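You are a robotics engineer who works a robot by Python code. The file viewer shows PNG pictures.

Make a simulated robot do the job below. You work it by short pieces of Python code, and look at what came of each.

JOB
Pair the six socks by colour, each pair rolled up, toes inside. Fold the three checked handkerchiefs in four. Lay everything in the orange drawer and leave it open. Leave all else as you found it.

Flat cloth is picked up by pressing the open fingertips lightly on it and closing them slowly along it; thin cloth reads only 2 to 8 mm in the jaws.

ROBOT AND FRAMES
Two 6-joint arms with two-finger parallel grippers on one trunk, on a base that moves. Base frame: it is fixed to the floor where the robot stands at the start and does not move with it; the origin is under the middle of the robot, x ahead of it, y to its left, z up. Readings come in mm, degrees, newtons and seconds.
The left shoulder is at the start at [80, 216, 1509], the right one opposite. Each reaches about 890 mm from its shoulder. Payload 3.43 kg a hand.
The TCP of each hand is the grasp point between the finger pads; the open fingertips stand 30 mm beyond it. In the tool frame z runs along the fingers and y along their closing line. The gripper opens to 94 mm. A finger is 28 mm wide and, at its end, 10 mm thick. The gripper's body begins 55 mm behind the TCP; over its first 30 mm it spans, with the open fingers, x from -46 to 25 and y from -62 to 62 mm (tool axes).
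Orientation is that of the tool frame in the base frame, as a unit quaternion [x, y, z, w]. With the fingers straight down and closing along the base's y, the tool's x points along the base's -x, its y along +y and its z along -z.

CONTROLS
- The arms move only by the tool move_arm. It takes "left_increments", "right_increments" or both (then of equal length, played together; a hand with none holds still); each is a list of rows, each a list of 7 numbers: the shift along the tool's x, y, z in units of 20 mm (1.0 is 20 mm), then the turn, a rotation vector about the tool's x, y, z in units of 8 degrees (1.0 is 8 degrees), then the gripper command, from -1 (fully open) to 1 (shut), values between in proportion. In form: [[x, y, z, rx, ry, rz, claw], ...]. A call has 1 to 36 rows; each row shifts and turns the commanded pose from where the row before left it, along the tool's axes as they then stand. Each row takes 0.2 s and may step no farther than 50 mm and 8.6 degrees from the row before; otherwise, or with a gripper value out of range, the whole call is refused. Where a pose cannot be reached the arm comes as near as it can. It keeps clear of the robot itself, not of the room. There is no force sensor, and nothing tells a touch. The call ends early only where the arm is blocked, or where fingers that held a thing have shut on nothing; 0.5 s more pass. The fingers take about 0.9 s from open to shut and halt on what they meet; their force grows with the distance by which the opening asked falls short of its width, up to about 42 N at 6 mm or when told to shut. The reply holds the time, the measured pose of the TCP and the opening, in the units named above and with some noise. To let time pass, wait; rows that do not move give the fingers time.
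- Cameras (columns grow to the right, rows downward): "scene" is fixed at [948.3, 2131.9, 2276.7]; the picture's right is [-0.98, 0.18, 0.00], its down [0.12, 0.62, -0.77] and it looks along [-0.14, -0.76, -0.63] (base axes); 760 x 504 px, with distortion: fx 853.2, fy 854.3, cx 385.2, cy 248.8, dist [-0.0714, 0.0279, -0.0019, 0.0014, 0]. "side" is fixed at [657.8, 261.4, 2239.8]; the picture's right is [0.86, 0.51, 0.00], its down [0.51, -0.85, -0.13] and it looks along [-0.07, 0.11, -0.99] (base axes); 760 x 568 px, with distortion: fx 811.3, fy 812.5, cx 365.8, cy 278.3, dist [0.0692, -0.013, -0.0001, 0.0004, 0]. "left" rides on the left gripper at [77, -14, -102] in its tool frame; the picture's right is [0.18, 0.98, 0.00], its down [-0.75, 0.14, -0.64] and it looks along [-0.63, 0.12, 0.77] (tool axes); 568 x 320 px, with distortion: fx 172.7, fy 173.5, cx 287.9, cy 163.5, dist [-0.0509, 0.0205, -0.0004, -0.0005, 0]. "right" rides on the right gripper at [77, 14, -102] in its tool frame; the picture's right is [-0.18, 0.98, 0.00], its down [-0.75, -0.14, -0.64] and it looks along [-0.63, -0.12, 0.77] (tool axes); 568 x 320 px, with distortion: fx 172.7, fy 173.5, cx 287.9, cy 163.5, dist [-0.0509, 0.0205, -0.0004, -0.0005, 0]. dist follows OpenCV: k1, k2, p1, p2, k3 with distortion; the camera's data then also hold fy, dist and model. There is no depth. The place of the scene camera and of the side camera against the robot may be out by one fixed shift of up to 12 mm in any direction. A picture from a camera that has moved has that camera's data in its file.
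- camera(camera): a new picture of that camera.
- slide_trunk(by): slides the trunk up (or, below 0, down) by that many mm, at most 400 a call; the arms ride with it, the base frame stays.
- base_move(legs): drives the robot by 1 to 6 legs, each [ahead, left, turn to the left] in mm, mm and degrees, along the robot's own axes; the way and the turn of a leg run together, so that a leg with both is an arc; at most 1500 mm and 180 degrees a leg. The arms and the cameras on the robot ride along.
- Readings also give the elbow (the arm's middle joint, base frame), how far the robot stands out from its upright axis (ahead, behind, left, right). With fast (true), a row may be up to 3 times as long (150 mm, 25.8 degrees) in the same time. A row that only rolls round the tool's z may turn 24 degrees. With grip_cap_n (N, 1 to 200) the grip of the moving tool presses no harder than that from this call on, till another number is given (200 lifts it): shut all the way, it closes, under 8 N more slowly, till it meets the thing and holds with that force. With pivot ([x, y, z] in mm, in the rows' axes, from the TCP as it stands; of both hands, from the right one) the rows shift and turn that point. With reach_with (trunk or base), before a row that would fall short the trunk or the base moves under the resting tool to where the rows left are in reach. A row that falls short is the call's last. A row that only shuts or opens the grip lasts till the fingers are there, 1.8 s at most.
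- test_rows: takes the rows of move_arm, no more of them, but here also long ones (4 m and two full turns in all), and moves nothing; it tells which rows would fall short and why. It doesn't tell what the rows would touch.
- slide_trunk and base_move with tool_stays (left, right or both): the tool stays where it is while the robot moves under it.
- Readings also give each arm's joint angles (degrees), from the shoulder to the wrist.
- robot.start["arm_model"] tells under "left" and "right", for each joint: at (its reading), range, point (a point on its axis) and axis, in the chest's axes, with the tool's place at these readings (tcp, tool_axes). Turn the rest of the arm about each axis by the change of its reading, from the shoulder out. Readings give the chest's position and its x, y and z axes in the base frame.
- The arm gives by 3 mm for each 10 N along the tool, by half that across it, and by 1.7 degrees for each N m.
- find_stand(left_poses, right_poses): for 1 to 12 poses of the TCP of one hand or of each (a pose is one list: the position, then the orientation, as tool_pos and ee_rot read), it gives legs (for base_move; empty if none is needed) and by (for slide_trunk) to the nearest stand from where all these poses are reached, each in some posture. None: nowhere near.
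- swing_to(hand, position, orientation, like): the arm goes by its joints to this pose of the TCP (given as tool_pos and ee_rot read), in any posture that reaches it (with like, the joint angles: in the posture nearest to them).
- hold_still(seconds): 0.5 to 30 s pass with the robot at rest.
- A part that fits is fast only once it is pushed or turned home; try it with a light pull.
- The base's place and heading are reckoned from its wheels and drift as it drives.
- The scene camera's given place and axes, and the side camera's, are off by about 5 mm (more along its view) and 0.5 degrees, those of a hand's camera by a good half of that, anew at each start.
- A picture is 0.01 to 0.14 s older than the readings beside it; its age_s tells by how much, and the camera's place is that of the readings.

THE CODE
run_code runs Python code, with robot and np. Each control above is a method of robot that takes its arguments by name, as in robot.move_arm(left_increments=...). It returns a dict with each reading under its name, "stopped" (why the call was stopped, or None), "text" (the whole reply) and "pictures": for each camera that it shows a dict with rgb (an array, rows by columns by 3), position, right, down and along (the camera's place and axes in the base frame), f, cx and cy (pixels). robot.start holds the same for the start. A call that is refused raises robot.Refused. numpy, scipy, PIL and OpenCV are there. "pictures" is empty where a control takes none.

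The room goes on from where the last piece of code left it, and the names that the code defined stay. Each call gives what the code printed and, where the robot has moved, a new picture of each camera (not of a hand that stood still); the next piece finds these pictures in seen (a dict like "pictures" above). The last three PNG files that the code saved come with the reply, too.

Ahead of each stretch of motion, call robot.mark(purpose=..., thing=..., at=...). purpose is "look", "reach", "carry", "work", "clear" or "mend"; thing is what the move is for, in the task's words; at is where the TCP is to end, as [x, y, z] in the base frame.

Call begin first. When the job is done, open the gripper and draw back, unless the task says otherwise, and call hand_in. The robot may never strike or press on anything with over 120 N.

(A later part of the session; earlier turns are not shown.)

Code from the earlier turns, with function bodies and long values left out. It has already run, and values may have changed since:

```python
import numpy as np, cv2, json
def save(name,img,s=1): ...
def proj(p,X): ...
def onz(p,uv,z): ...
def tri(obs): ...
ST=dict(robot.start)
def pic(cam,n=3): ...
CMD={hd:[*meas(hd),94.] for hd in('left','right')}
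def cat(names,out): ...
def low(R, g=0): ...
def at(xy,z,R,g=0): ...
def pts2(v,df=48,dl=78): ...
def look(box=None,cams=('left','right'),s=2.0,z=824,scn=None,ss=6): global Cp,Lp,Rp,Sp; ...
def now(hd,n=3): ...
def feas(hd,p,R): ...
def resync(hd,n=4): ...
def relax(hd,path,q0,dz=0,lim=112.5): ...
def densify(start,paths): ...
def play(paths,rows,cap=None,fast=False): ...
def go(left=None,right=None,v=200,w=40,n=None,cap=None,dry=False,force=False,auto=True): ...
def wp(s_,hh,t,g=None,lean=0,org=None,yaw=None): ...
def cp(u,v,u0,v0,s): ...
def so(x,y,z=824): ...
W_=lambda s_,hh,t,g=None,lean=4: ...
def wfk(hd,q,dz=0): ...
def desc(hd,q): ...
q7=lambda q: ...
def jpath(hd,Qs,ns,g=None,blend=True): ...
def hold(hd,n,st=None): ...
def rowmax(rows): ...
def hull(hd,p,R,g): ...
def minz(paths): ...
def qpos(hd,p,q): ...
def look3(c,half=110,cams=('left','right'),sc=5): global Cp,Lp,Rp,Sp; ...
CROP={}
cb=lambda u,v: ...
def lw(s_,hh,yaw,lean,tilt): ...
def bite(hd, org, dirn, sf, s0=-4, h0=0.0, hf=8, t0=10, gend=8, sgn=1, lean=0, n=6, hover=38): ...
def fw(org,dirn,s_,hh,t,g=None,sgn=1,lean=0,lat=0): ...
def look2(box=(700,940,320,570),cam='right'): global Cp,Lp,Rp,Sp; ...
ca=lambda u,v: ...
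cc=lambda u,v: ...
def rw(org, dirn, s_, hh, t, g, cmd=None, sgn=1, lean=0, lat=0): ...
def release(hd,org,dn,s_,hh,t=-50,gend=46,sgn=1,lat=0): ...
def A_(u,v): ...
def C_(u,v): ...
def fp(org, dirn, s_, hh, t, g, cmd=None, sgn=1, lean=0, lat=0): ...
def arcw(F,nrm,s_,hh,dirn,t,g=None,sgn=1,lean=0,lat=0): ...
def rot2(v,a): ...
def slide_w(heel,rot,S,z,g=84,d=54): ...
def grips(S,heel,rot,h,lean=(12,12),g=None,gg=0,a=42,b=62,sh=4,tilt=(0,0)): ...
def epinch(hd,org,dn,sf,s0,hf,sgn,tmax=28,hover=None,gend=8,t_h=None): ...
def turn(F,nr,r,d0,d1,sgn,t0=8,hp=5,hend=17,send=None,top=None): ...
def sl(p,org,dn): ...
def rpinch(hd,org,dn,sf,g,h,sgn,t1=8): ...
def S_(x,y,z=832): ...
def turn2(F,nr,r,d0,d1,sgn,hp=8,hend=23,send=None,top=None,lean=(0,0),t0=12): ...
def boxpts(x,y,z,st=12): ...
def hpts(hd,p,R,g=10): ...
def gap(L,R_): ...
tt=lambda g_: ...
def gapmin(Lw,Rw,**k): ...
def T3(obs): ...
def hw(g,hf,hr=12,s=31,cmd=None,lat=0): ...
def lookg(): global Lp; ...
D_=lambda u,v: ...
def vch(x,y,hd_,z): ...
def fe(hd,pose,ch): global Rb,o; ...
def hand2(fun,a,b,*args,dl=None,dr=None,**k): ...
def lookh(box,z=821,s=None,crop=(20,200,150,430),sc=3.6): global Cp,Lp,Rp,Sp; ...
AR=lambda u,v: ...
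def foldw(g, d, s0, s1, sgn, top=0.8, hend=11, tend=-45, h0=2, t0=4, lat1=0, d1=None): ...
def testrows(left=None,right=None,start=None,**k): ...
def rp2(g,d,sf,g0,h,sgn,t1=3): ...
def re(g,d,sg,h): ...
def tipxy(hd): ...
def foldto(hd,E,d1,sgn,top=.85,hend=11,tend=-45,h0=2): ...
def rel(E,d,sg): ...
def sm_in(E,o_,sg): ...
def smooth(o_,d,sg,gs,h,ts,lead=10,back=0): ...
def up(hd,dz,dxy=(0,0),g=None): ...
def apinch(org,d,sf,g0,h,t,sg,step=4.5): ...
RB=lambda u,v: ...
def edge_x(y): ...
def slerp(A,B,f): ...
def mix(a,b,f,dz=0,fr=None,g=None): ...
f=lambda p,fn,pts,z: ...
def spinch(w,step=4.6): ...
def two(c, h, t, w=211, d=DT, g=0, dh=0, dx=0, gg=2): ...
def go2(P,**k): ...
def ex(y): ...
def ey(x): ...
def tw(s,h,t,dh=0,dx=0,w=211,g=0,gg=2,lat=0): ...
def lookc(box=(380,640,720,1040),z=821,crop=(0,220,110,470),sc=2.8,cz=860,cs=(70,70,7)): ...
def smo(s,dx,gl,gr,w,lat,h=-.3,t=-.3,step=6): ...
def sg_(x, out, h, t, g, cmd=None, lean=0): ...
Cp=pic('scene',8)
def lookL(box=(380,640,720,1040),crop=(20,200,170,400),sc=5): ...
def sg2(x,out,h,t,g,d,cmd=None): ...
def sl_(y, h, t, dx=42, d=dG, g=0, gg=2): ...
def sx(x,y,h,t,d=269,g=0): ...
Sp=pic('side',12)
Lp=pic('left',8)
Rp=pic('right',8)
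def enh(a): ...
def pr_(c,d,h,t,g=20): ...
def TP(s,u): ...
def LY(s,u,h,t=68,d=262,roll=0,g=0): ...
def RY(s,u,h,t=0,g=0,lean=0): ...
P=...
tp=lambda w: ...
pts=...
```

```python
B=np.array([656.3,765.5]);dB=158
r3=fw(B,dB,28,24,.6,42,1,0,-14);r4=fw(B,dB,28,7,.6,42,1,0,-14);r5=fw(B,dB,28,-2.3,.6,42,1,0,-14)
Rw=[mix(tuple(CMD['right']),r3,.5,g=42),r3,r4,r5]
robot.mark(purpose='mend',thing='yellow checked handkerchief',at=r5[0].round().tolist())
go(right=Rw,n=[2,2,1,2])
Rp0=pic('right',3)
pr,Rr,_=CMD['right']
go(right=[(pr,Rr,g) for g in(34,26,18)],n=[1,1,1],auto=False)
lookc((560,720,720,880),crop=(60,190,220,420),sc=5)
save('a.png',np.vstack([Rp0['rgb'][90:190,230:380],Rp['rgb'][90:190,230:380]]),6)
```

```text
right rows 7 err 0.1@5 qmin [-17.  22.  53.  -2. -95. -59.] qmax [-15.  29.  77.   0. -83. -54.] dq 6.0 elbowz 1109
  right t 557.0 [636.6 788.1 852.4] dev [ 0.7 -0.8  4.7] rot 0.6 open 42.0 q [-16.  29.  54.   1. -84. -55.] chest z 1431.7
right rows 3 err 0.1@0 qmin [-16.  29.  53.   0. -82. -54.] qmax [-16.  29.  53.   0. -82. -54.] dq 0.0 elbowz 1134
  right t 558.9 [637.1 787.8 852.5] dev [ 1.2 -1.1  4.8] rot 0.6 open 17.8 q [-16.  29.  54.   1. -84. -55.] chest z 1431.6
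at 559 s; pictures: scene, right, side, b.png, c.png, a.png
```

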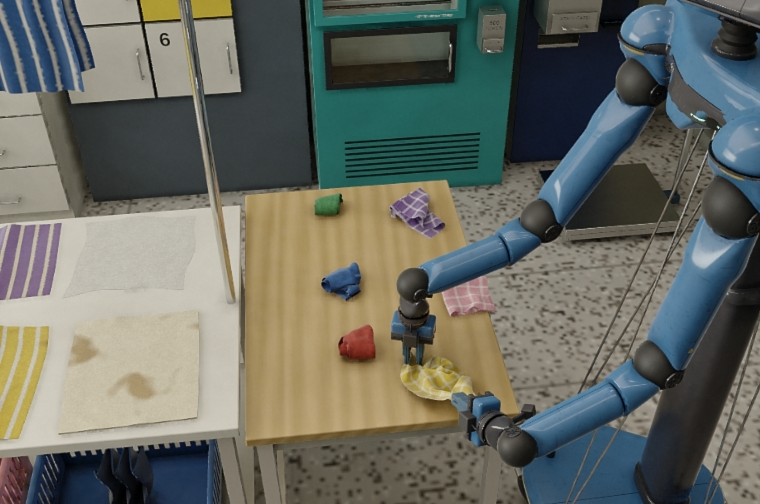

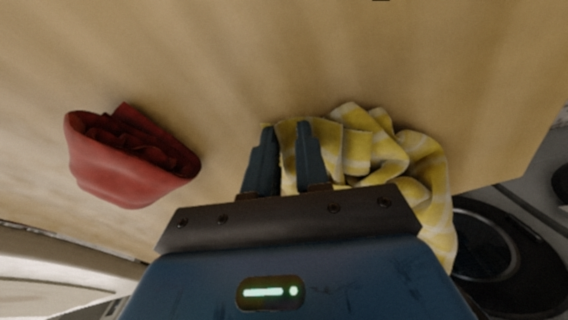

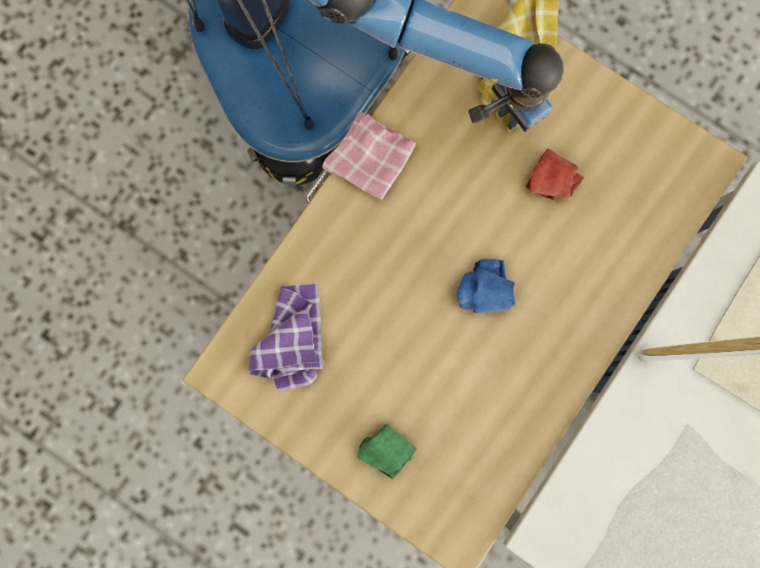

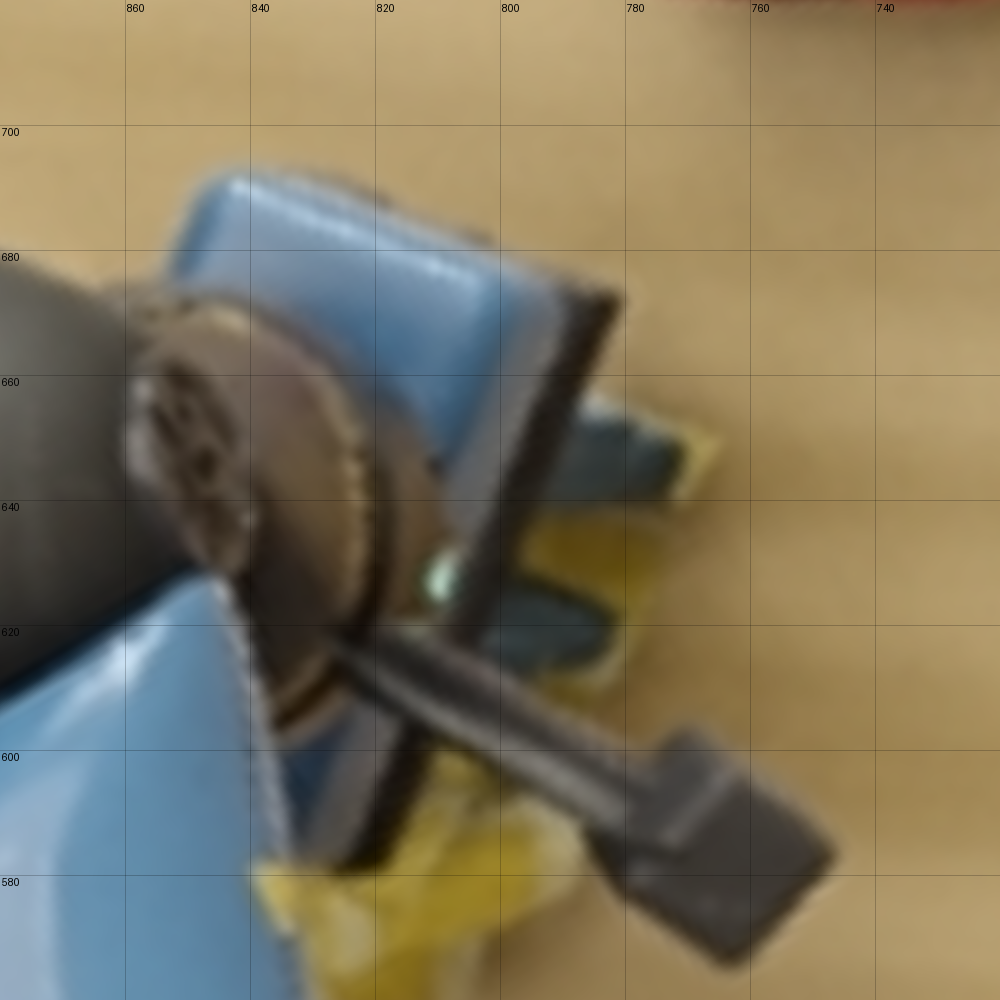

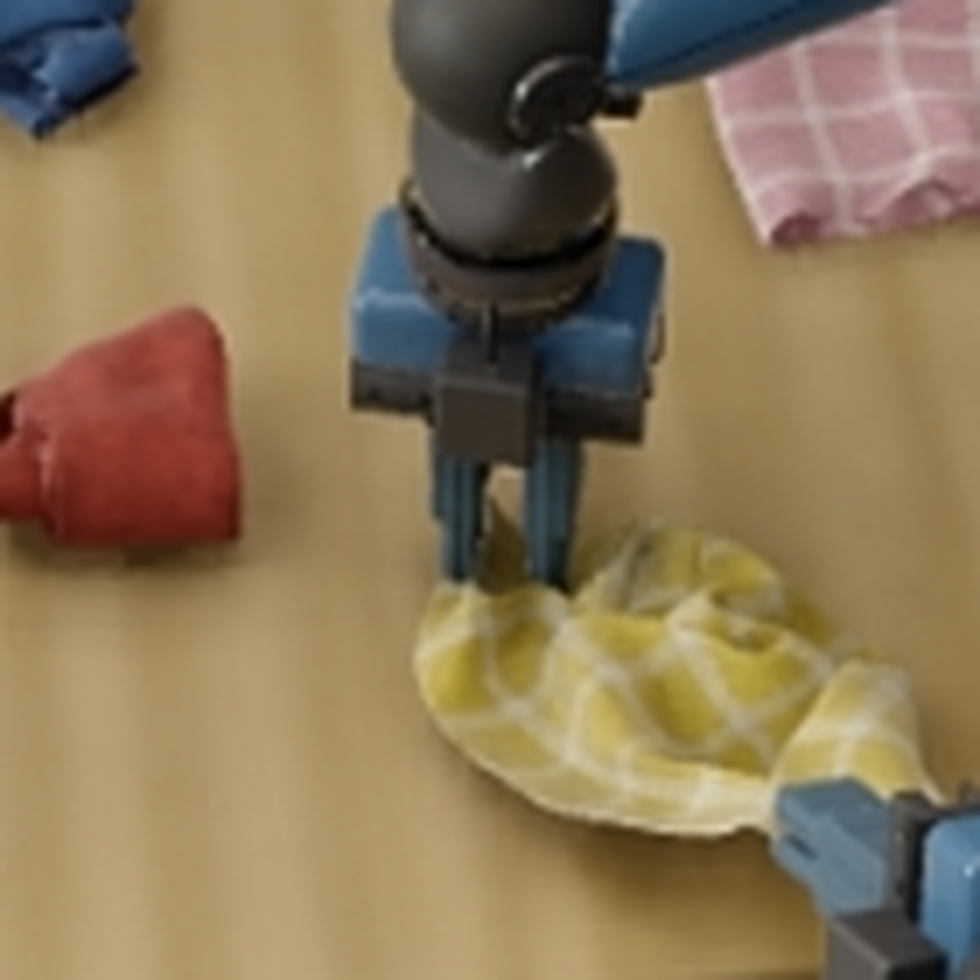

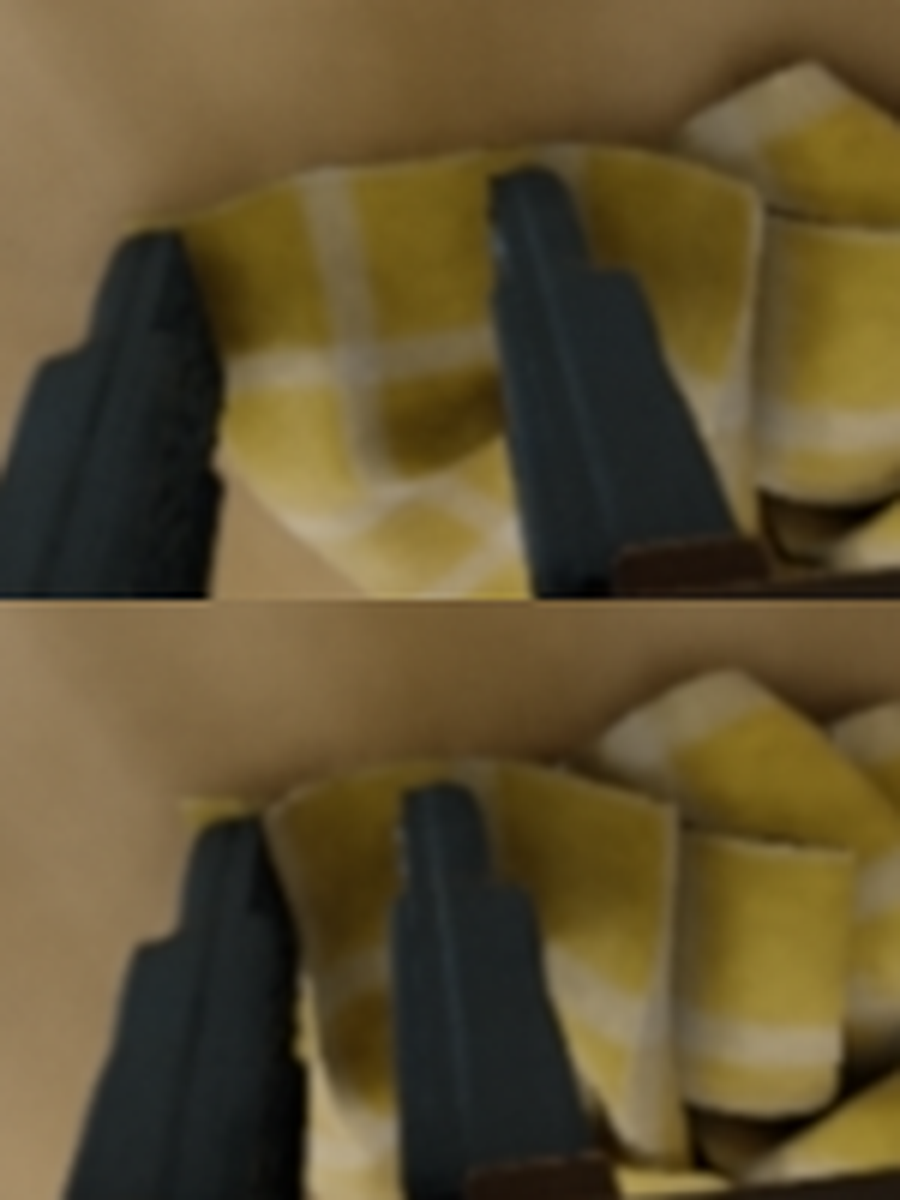

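```python
go(right=[(pr,Rr,g) for g in(10,0)],n=[1,1],auto=False)
assert ST['right_opening']>1
l0=tuple(CMD['left'])
P=[(l0,up('right',10,(0,0),0)),
   (mix(l0,LY(165,-8,140,68,280,20),.4),up('right',60,(0,-6),0)),
   (LY(165,-8,140,68,280,20),(RY(205,208,140,14)[0],slerp(CMD['right'][1],RY(203,214,130,14)[1],.7),0))]
print([round(np.linalg.norm(tp(a)-tp(b))) for a,b in P])
robot.mark(purpose='work',thing='yellow checked handkerchief',at=P[-1][1][0].round().tolist())
def lookhang(c=(630,850,960),cs=(110,110,4.5),box=(380,800,640,1060)):
    lookh(box,crop=(0,320,60,510),sc=2)
    u,v=proj(Cp,np.array(c,float)).astype(int);u0=max(u-cs[0],0);v0=max(v-cs[1],0);save('c.png',Cp['rgb'][v0:v+cs[1],u0:u+cs[0]],cs[2]);CROP['c']=(u0,v0,cs[2])
go2(P,n=[2,3,3])
lookhang((620,860,900),(90,90,5.5))
```

```text
right rows 2 err 0.1@0 qmin [-17.  29.  53.   0. -83. -54.] qmax [-17.  29.  53.   0. -83. -54.] dq 0.0 elbowz 1133
  right t 564.6 [636.9 788.4 852.5] dev [ 1.  -0.5  4.8] rot 0.6 open 2.2 q [-16.  29.  55.   0. -83. -55.] chest z 1431.6
[208, 204, 220]
left rows 8 err 0.3@5 qmin [ 16.   6.  75.  68. -93. -21.] qmax [ 17.  11.  80.  69. -85. -20.] dq 2.0 elbowz 1075
right rows 8 err 0.1@1 qmin [ -16.   20.   54.   -3. -103.  -70.] qmax [-15.  29.  93.   0. -83. -54.] dq 10.0 elbowz 1104
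  left t 566.8 [ 599.  1004.8  971.2] dev [ 0.1  0.9 -0. ] rot 0.1 open 1.6 q [ 16.  10.  80.  68. -93. -21.] chest z 1431.6
  right t 566.8 [623.2 757.7 990.8] dev [-0.7 -1.3  1.7] rot 0.3 open 2.1 q [ -15.   20.   93.   -3. -104.  -70.] chest z 1431.6
at 567 s; pictures: scene, right, left, side, a.png, b.png, c.png
```

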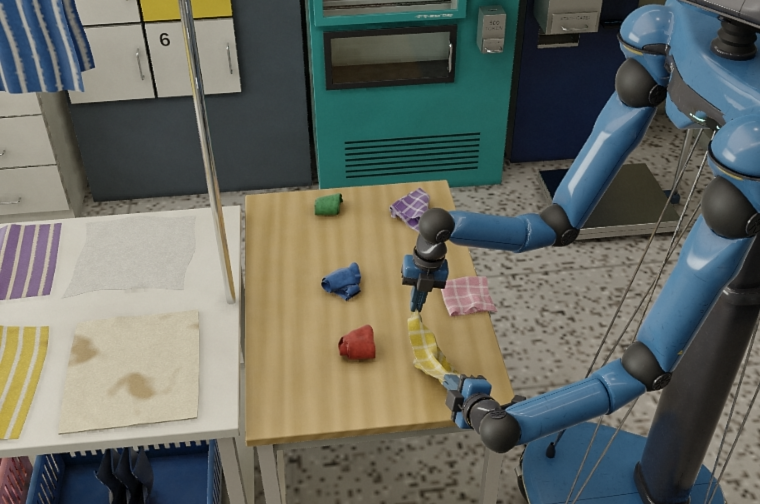

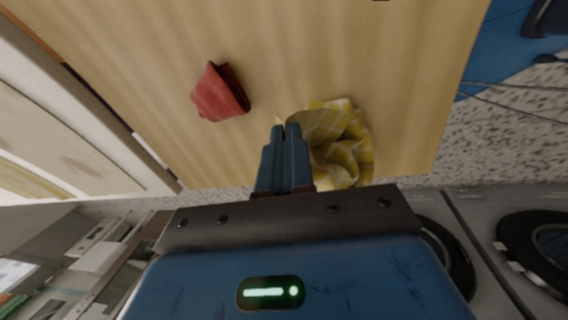

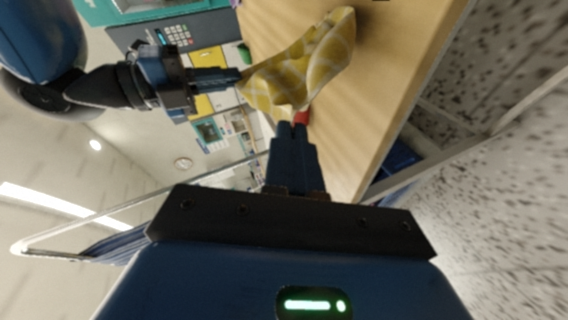

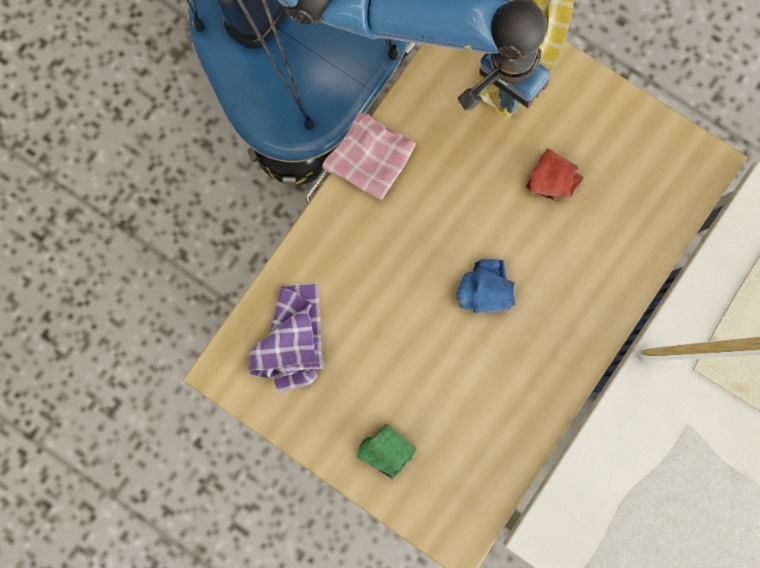

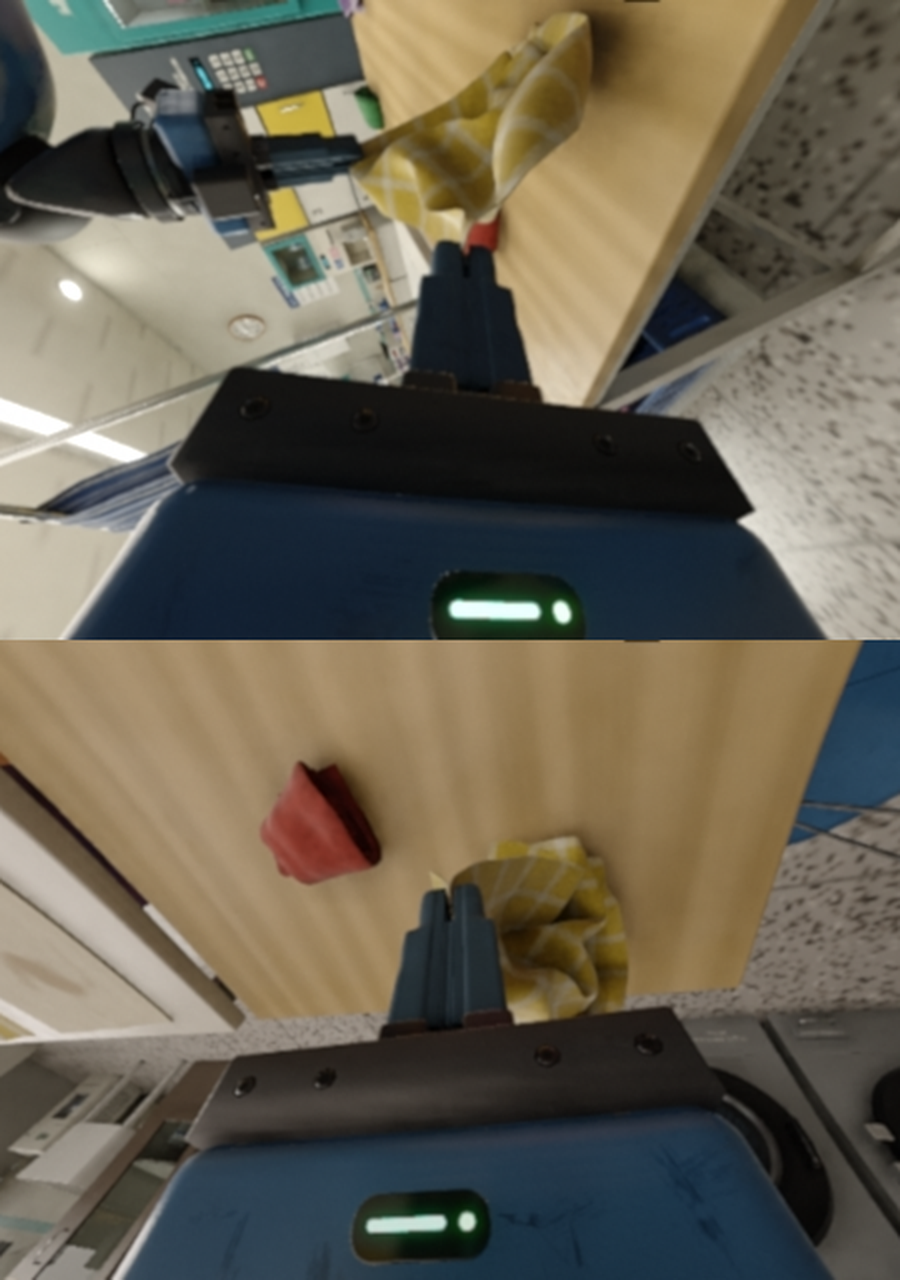

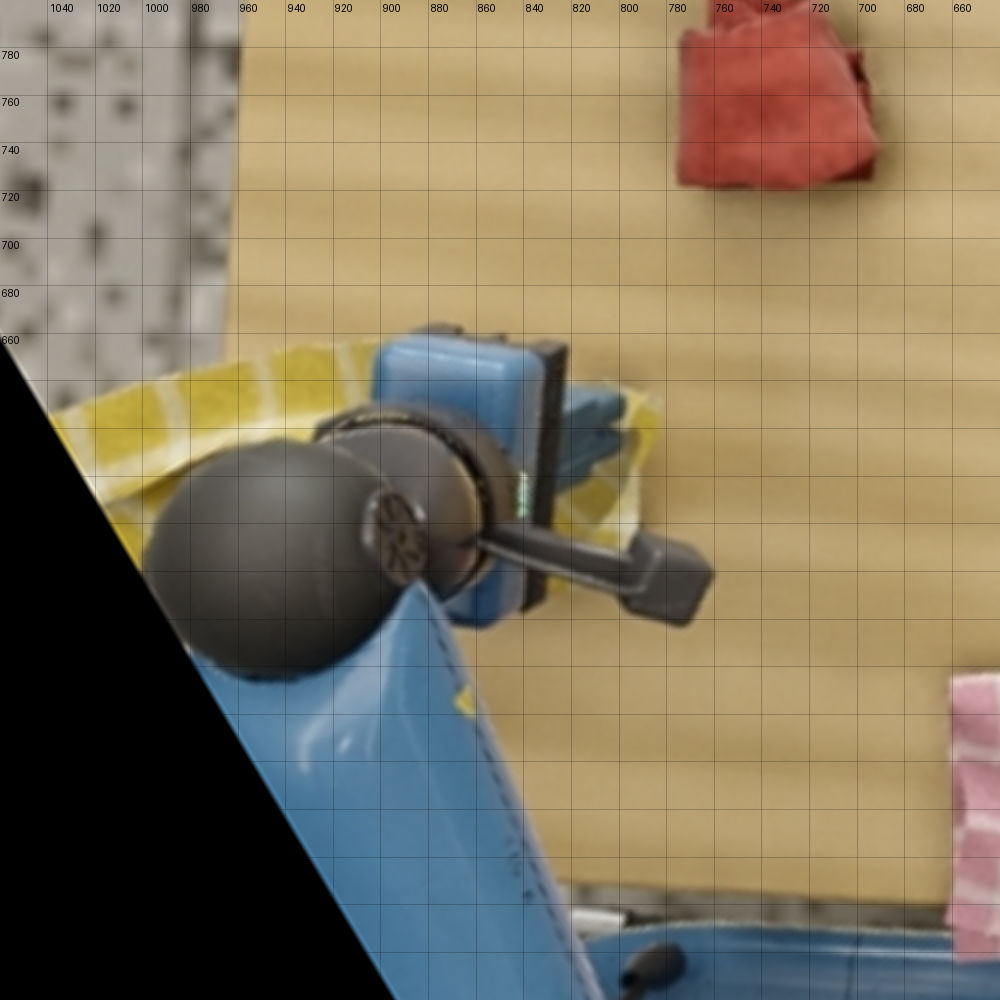

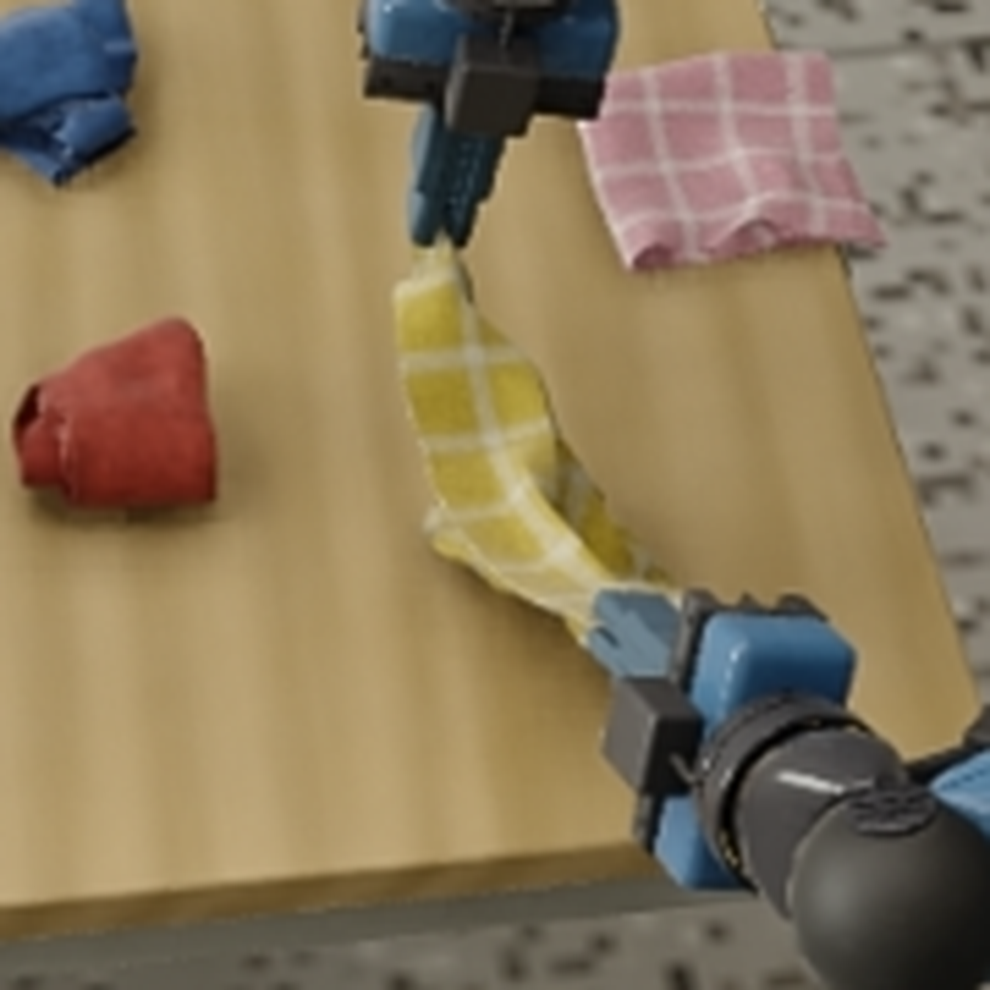

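```python
P=[(LY(200,-7,288,68,270,45),RY(200,226,264,33))]
print([round(np.linalg.norm(tp(a)-tp(b))) for a,b in P])
robot.mark(purpose='work',thing='yellow checked handkerchief',at=P[-1][1][0].round().tolist())
go2(P,n=[6])
lookhang((620,860,960),(100,100,5))
```

```text
[234]
left rows 6 err 0.2@5 qmin [  14.   12.   80.   68. -108.  -29.] qmax [ 16.  24.  88.  73. -95. -24.] dq 3.0 elbowz 1084
right rows 6 err 0.0@2 qmin [ -16.   13.   97.   -9. -105.  -78.] qmax [ -15.   18.  121.   -4. -102.  -71.] dq 6.0 elbowz 1087
  left t 568.8 [ 638.7 1001.4 1119.9] dev [0.1 0.1 0.7] rot 0.3 open 1.6 q [  14.   24.   87.   72. -108.  -29.] chest z 1431.6
  right t 568.8 [ 608.2  741.  1111.3] dev [-0.6 -0.8  2.1] rot 0.3 open 2.1 q [ -16.   13.  122.   -9. -102.  -79.] chest z 1431.6
at 571 s; pictures: scene, right, left, side, a.png, b.png, c.png
```

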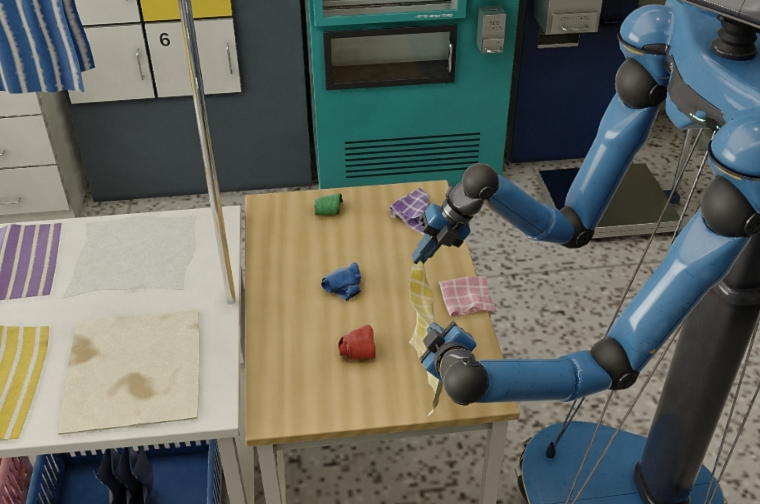

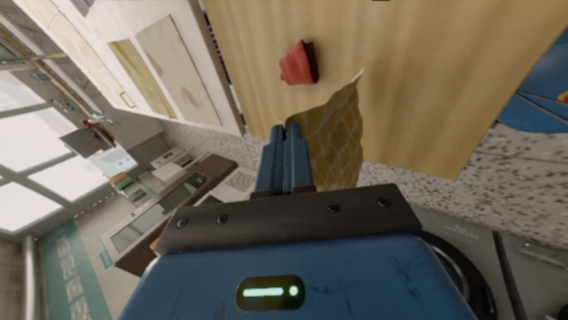

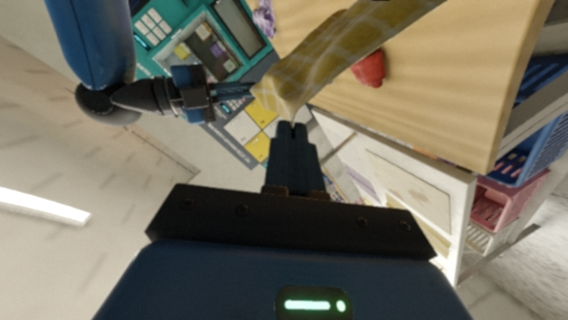

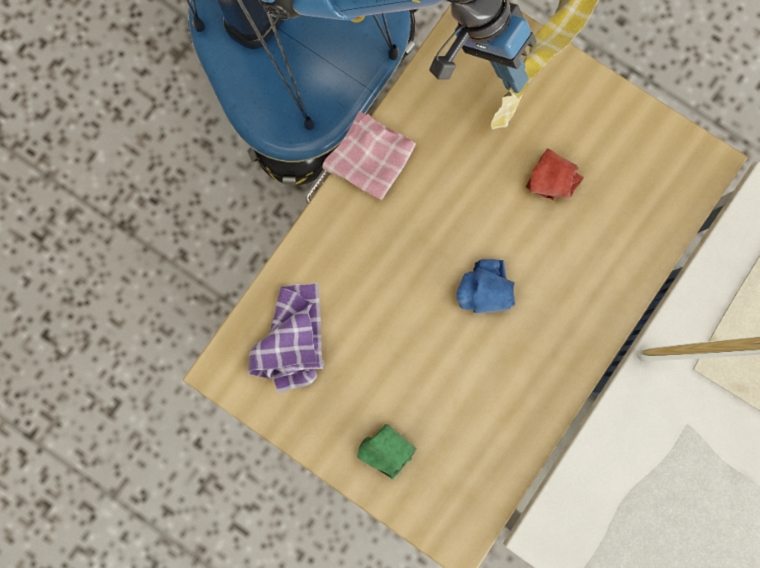

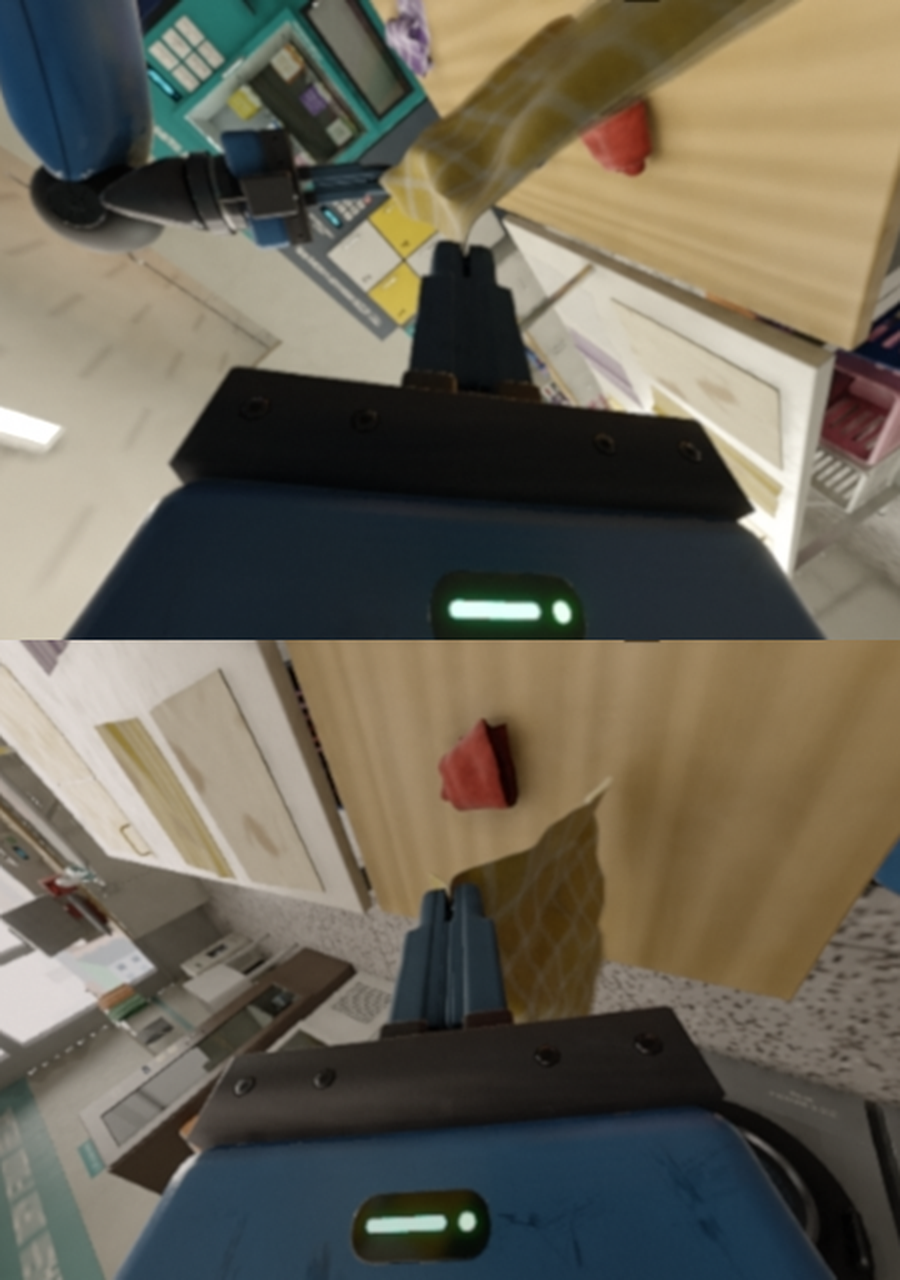

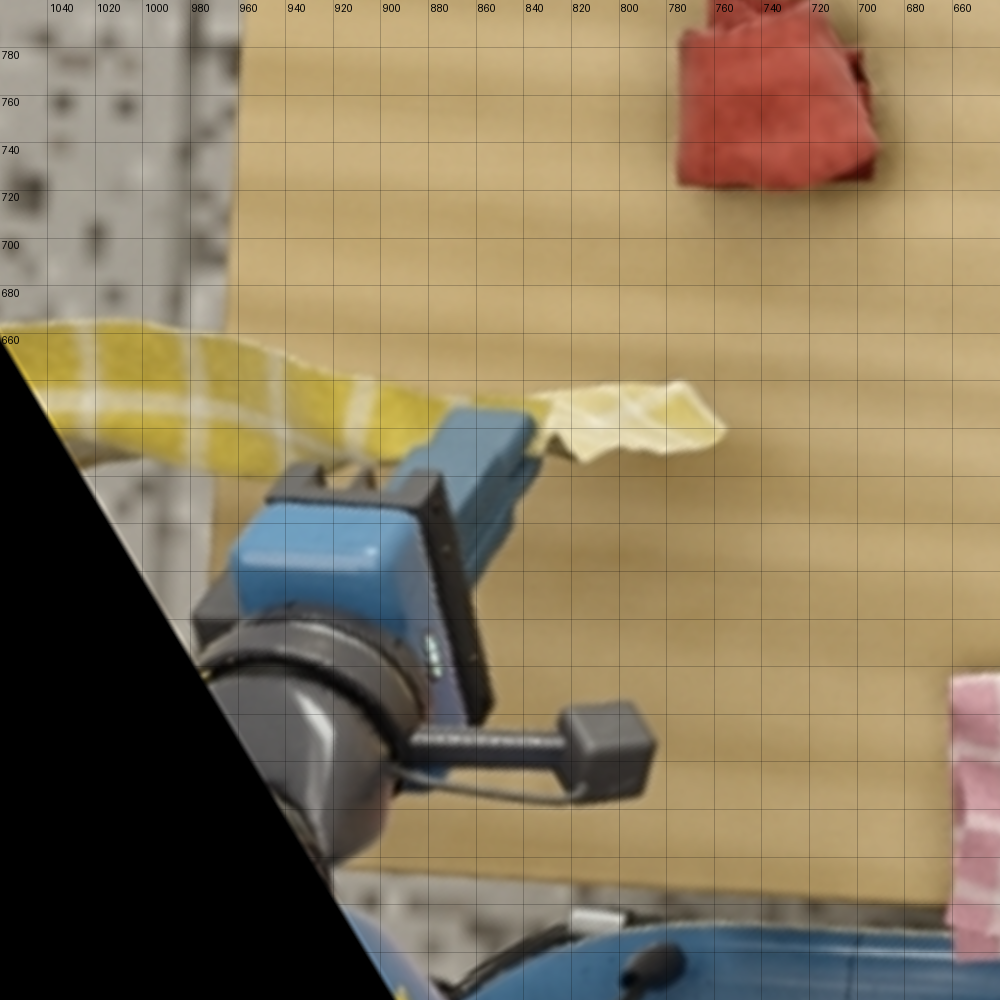

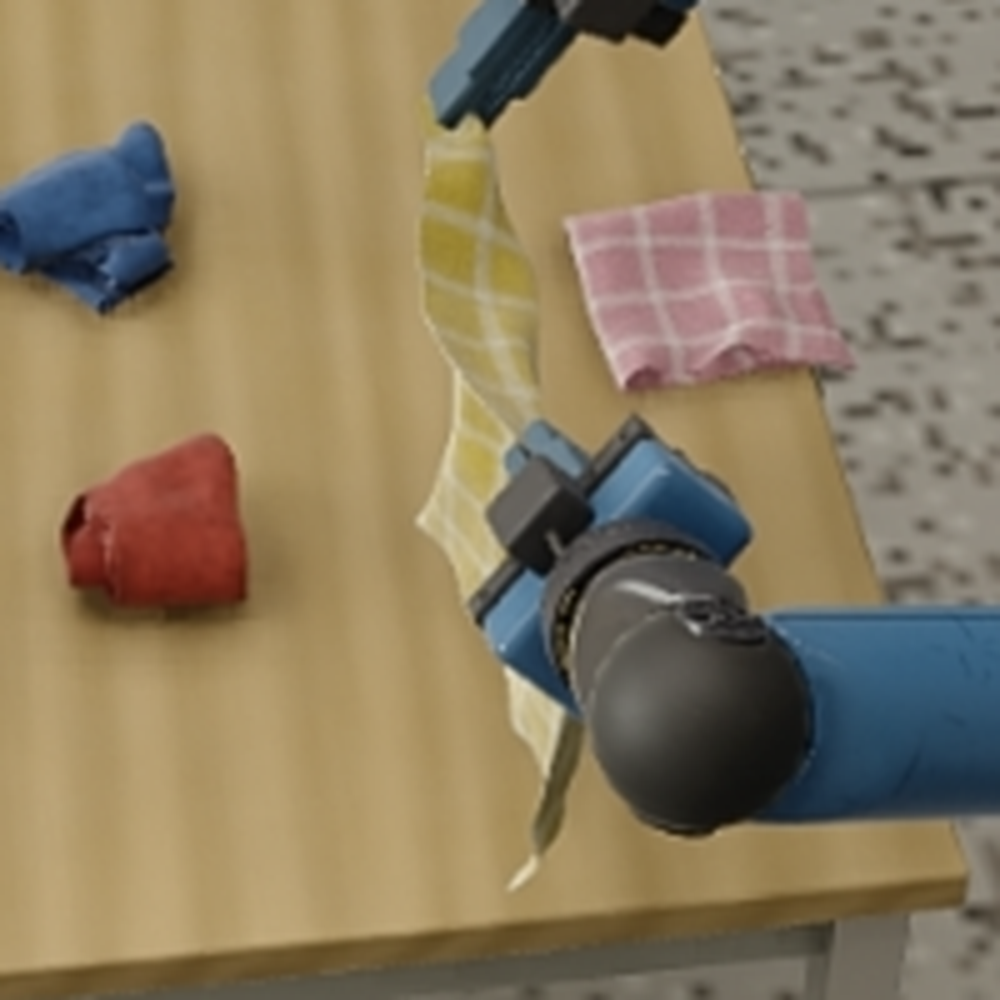

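```python
print(tri([(Rp,AR(611,775)),(Sp,S_(620,755,821)),(Cp,C_(417,520))]))
print(tri([(Rp,AR(611,775)),(Sp,S_(620,755,821))]),tri([(Lp,A_(570,15)),(Sp,S_(620,755,821))]))
for z in(830,840,850,860,870):print(z,onz(Cp,C_(508,888),z).round(1))
print(tp(CMD['left']),tp(CMD['right']))
save('a.png',enh(Rp['rgb'][50:200,260:400]),6)
save('b.png',enh(Lp['rgb'][0:140,230:480]),4.5)
```

```text
(array([625.5, 747.1, 837.6]), [np.float64(2.9), np.float64(5.4), np.float64(8.1)])
(array([620.5, 745.4, 846.7]), [np.float64(0.5), np.float64(0.5)]) (array([620.7, 742.6, 855.8]), [np.float64(0.2), np.float64(0.2)])
830 [638.7 963.  830. ]
840 [640.8 971.  840. ]
850 [642.9 979.  850. ]
860 [645. 987. 860.]
870 [647.1 995.  870. ]
[ 638.6  973.5 1108. ] [ 625.2  740.9 1084. ]
at 571 s; pictures: a.png, b.png
```

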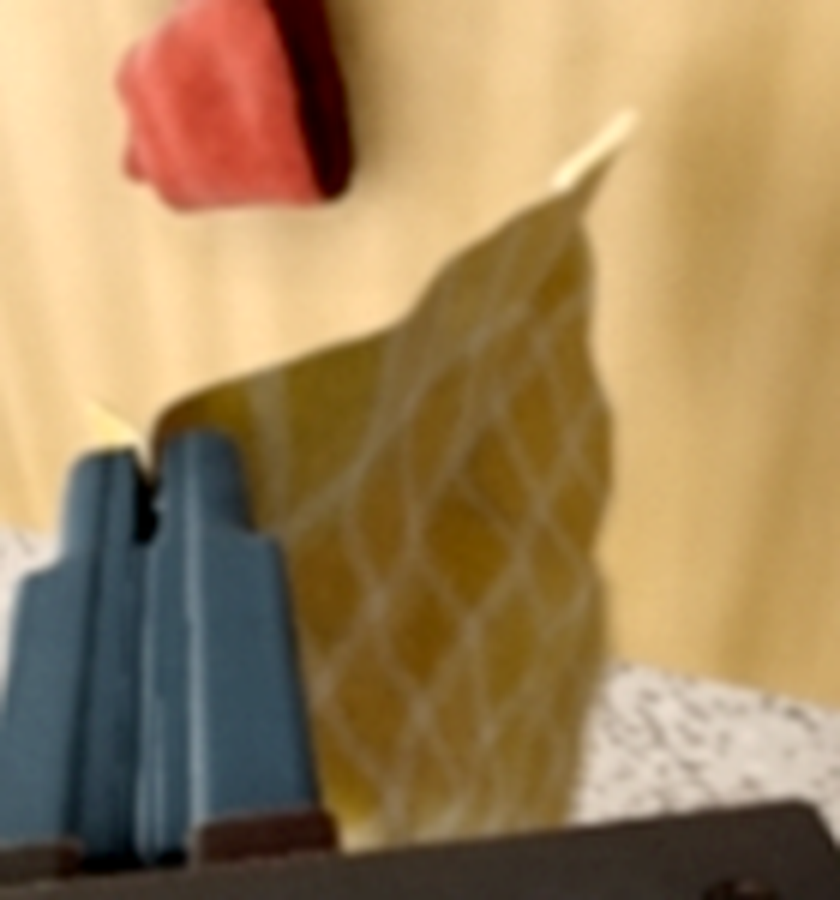

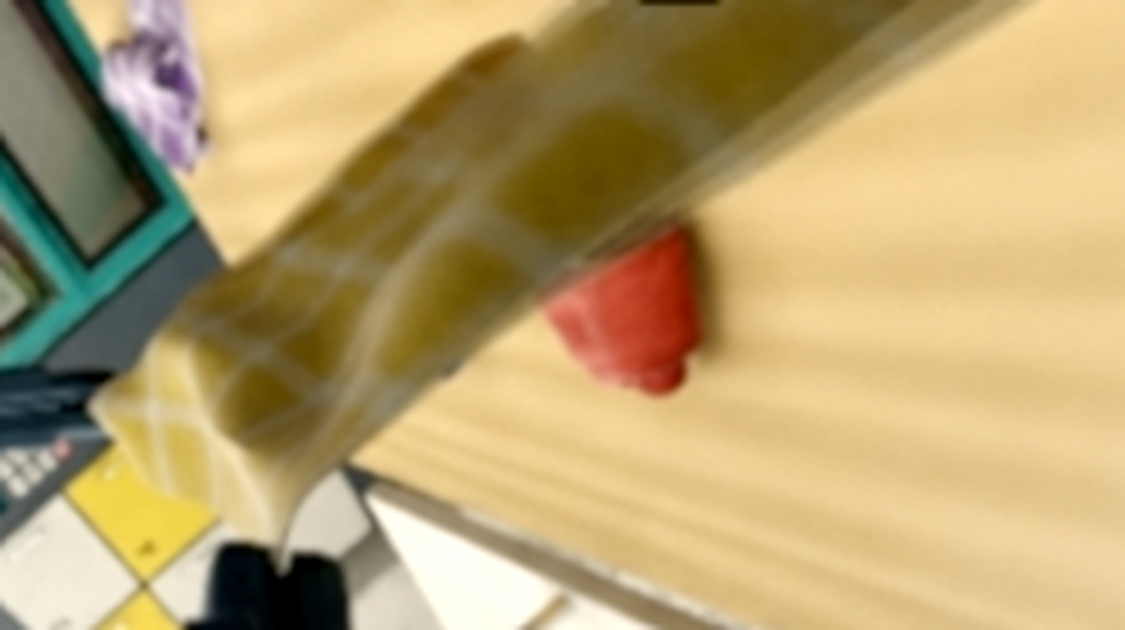

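```python
def YP(s,h,roll=50,tr=30,dh=12,ul=-7,w=236,d=270,tl=68,ds=0): return (LY(s,ul,h,tl,d,roll),RY(s+ds,ul+w,h-dh,tr))
P=[YP(186,252,50,33,14),YP(140,226,55,33),YP(85,200,55,32),YP(35,165,55,28),YP(-2,137,50,24)]
print(gapmin([p[0] for p in P],[p[1] for p in P],n=[2,2,3,3,3]))
robot.mark(purpose='work',thing='yellow checked handkerchief',at=P[-1][0][0].round().tolist())
go2(P,n=[2,2,3,3,3])
lookhang((500,860,870),(90,90,5.5),(340,680,680,1020))
```

```text
[190. 192. 193. 193. 193. 193. 193. 192. 192. 192. 192. 192. 192.]
left rows 13 err 0.3@0 qmin [  14.   -9.   86.   67. -110.  -56.] qmax [  24.   23.  101.   72. -106.  -33.] dq 5.0 elbowz 1068
right rows 13 err 0.2@0 qmin [ -28.  -21.  121.  -12. -100.  -78.] qmax [-16.  11. 133.  -9. -89. -64.] dq 5.0 elbowz 1067
  left t 574.2 [ 436.8 1014.4  968.3] dev [-0.1  1.5  0.1] rot 0.4 open 1.6 q [  24.   -9.  102.   67. -110.  -56.] chest z 1431.6
  right t 574.2 [410.7 748.7 973.5] dev [-0.4 -1.5  1.1] rot 0.3 open 2.1 q [-27. -22. 133. -11. -89. -64.] chest z 1431.6
at 574 s; pictures: scene, right, left, side, a.png, b.png, c.png
```

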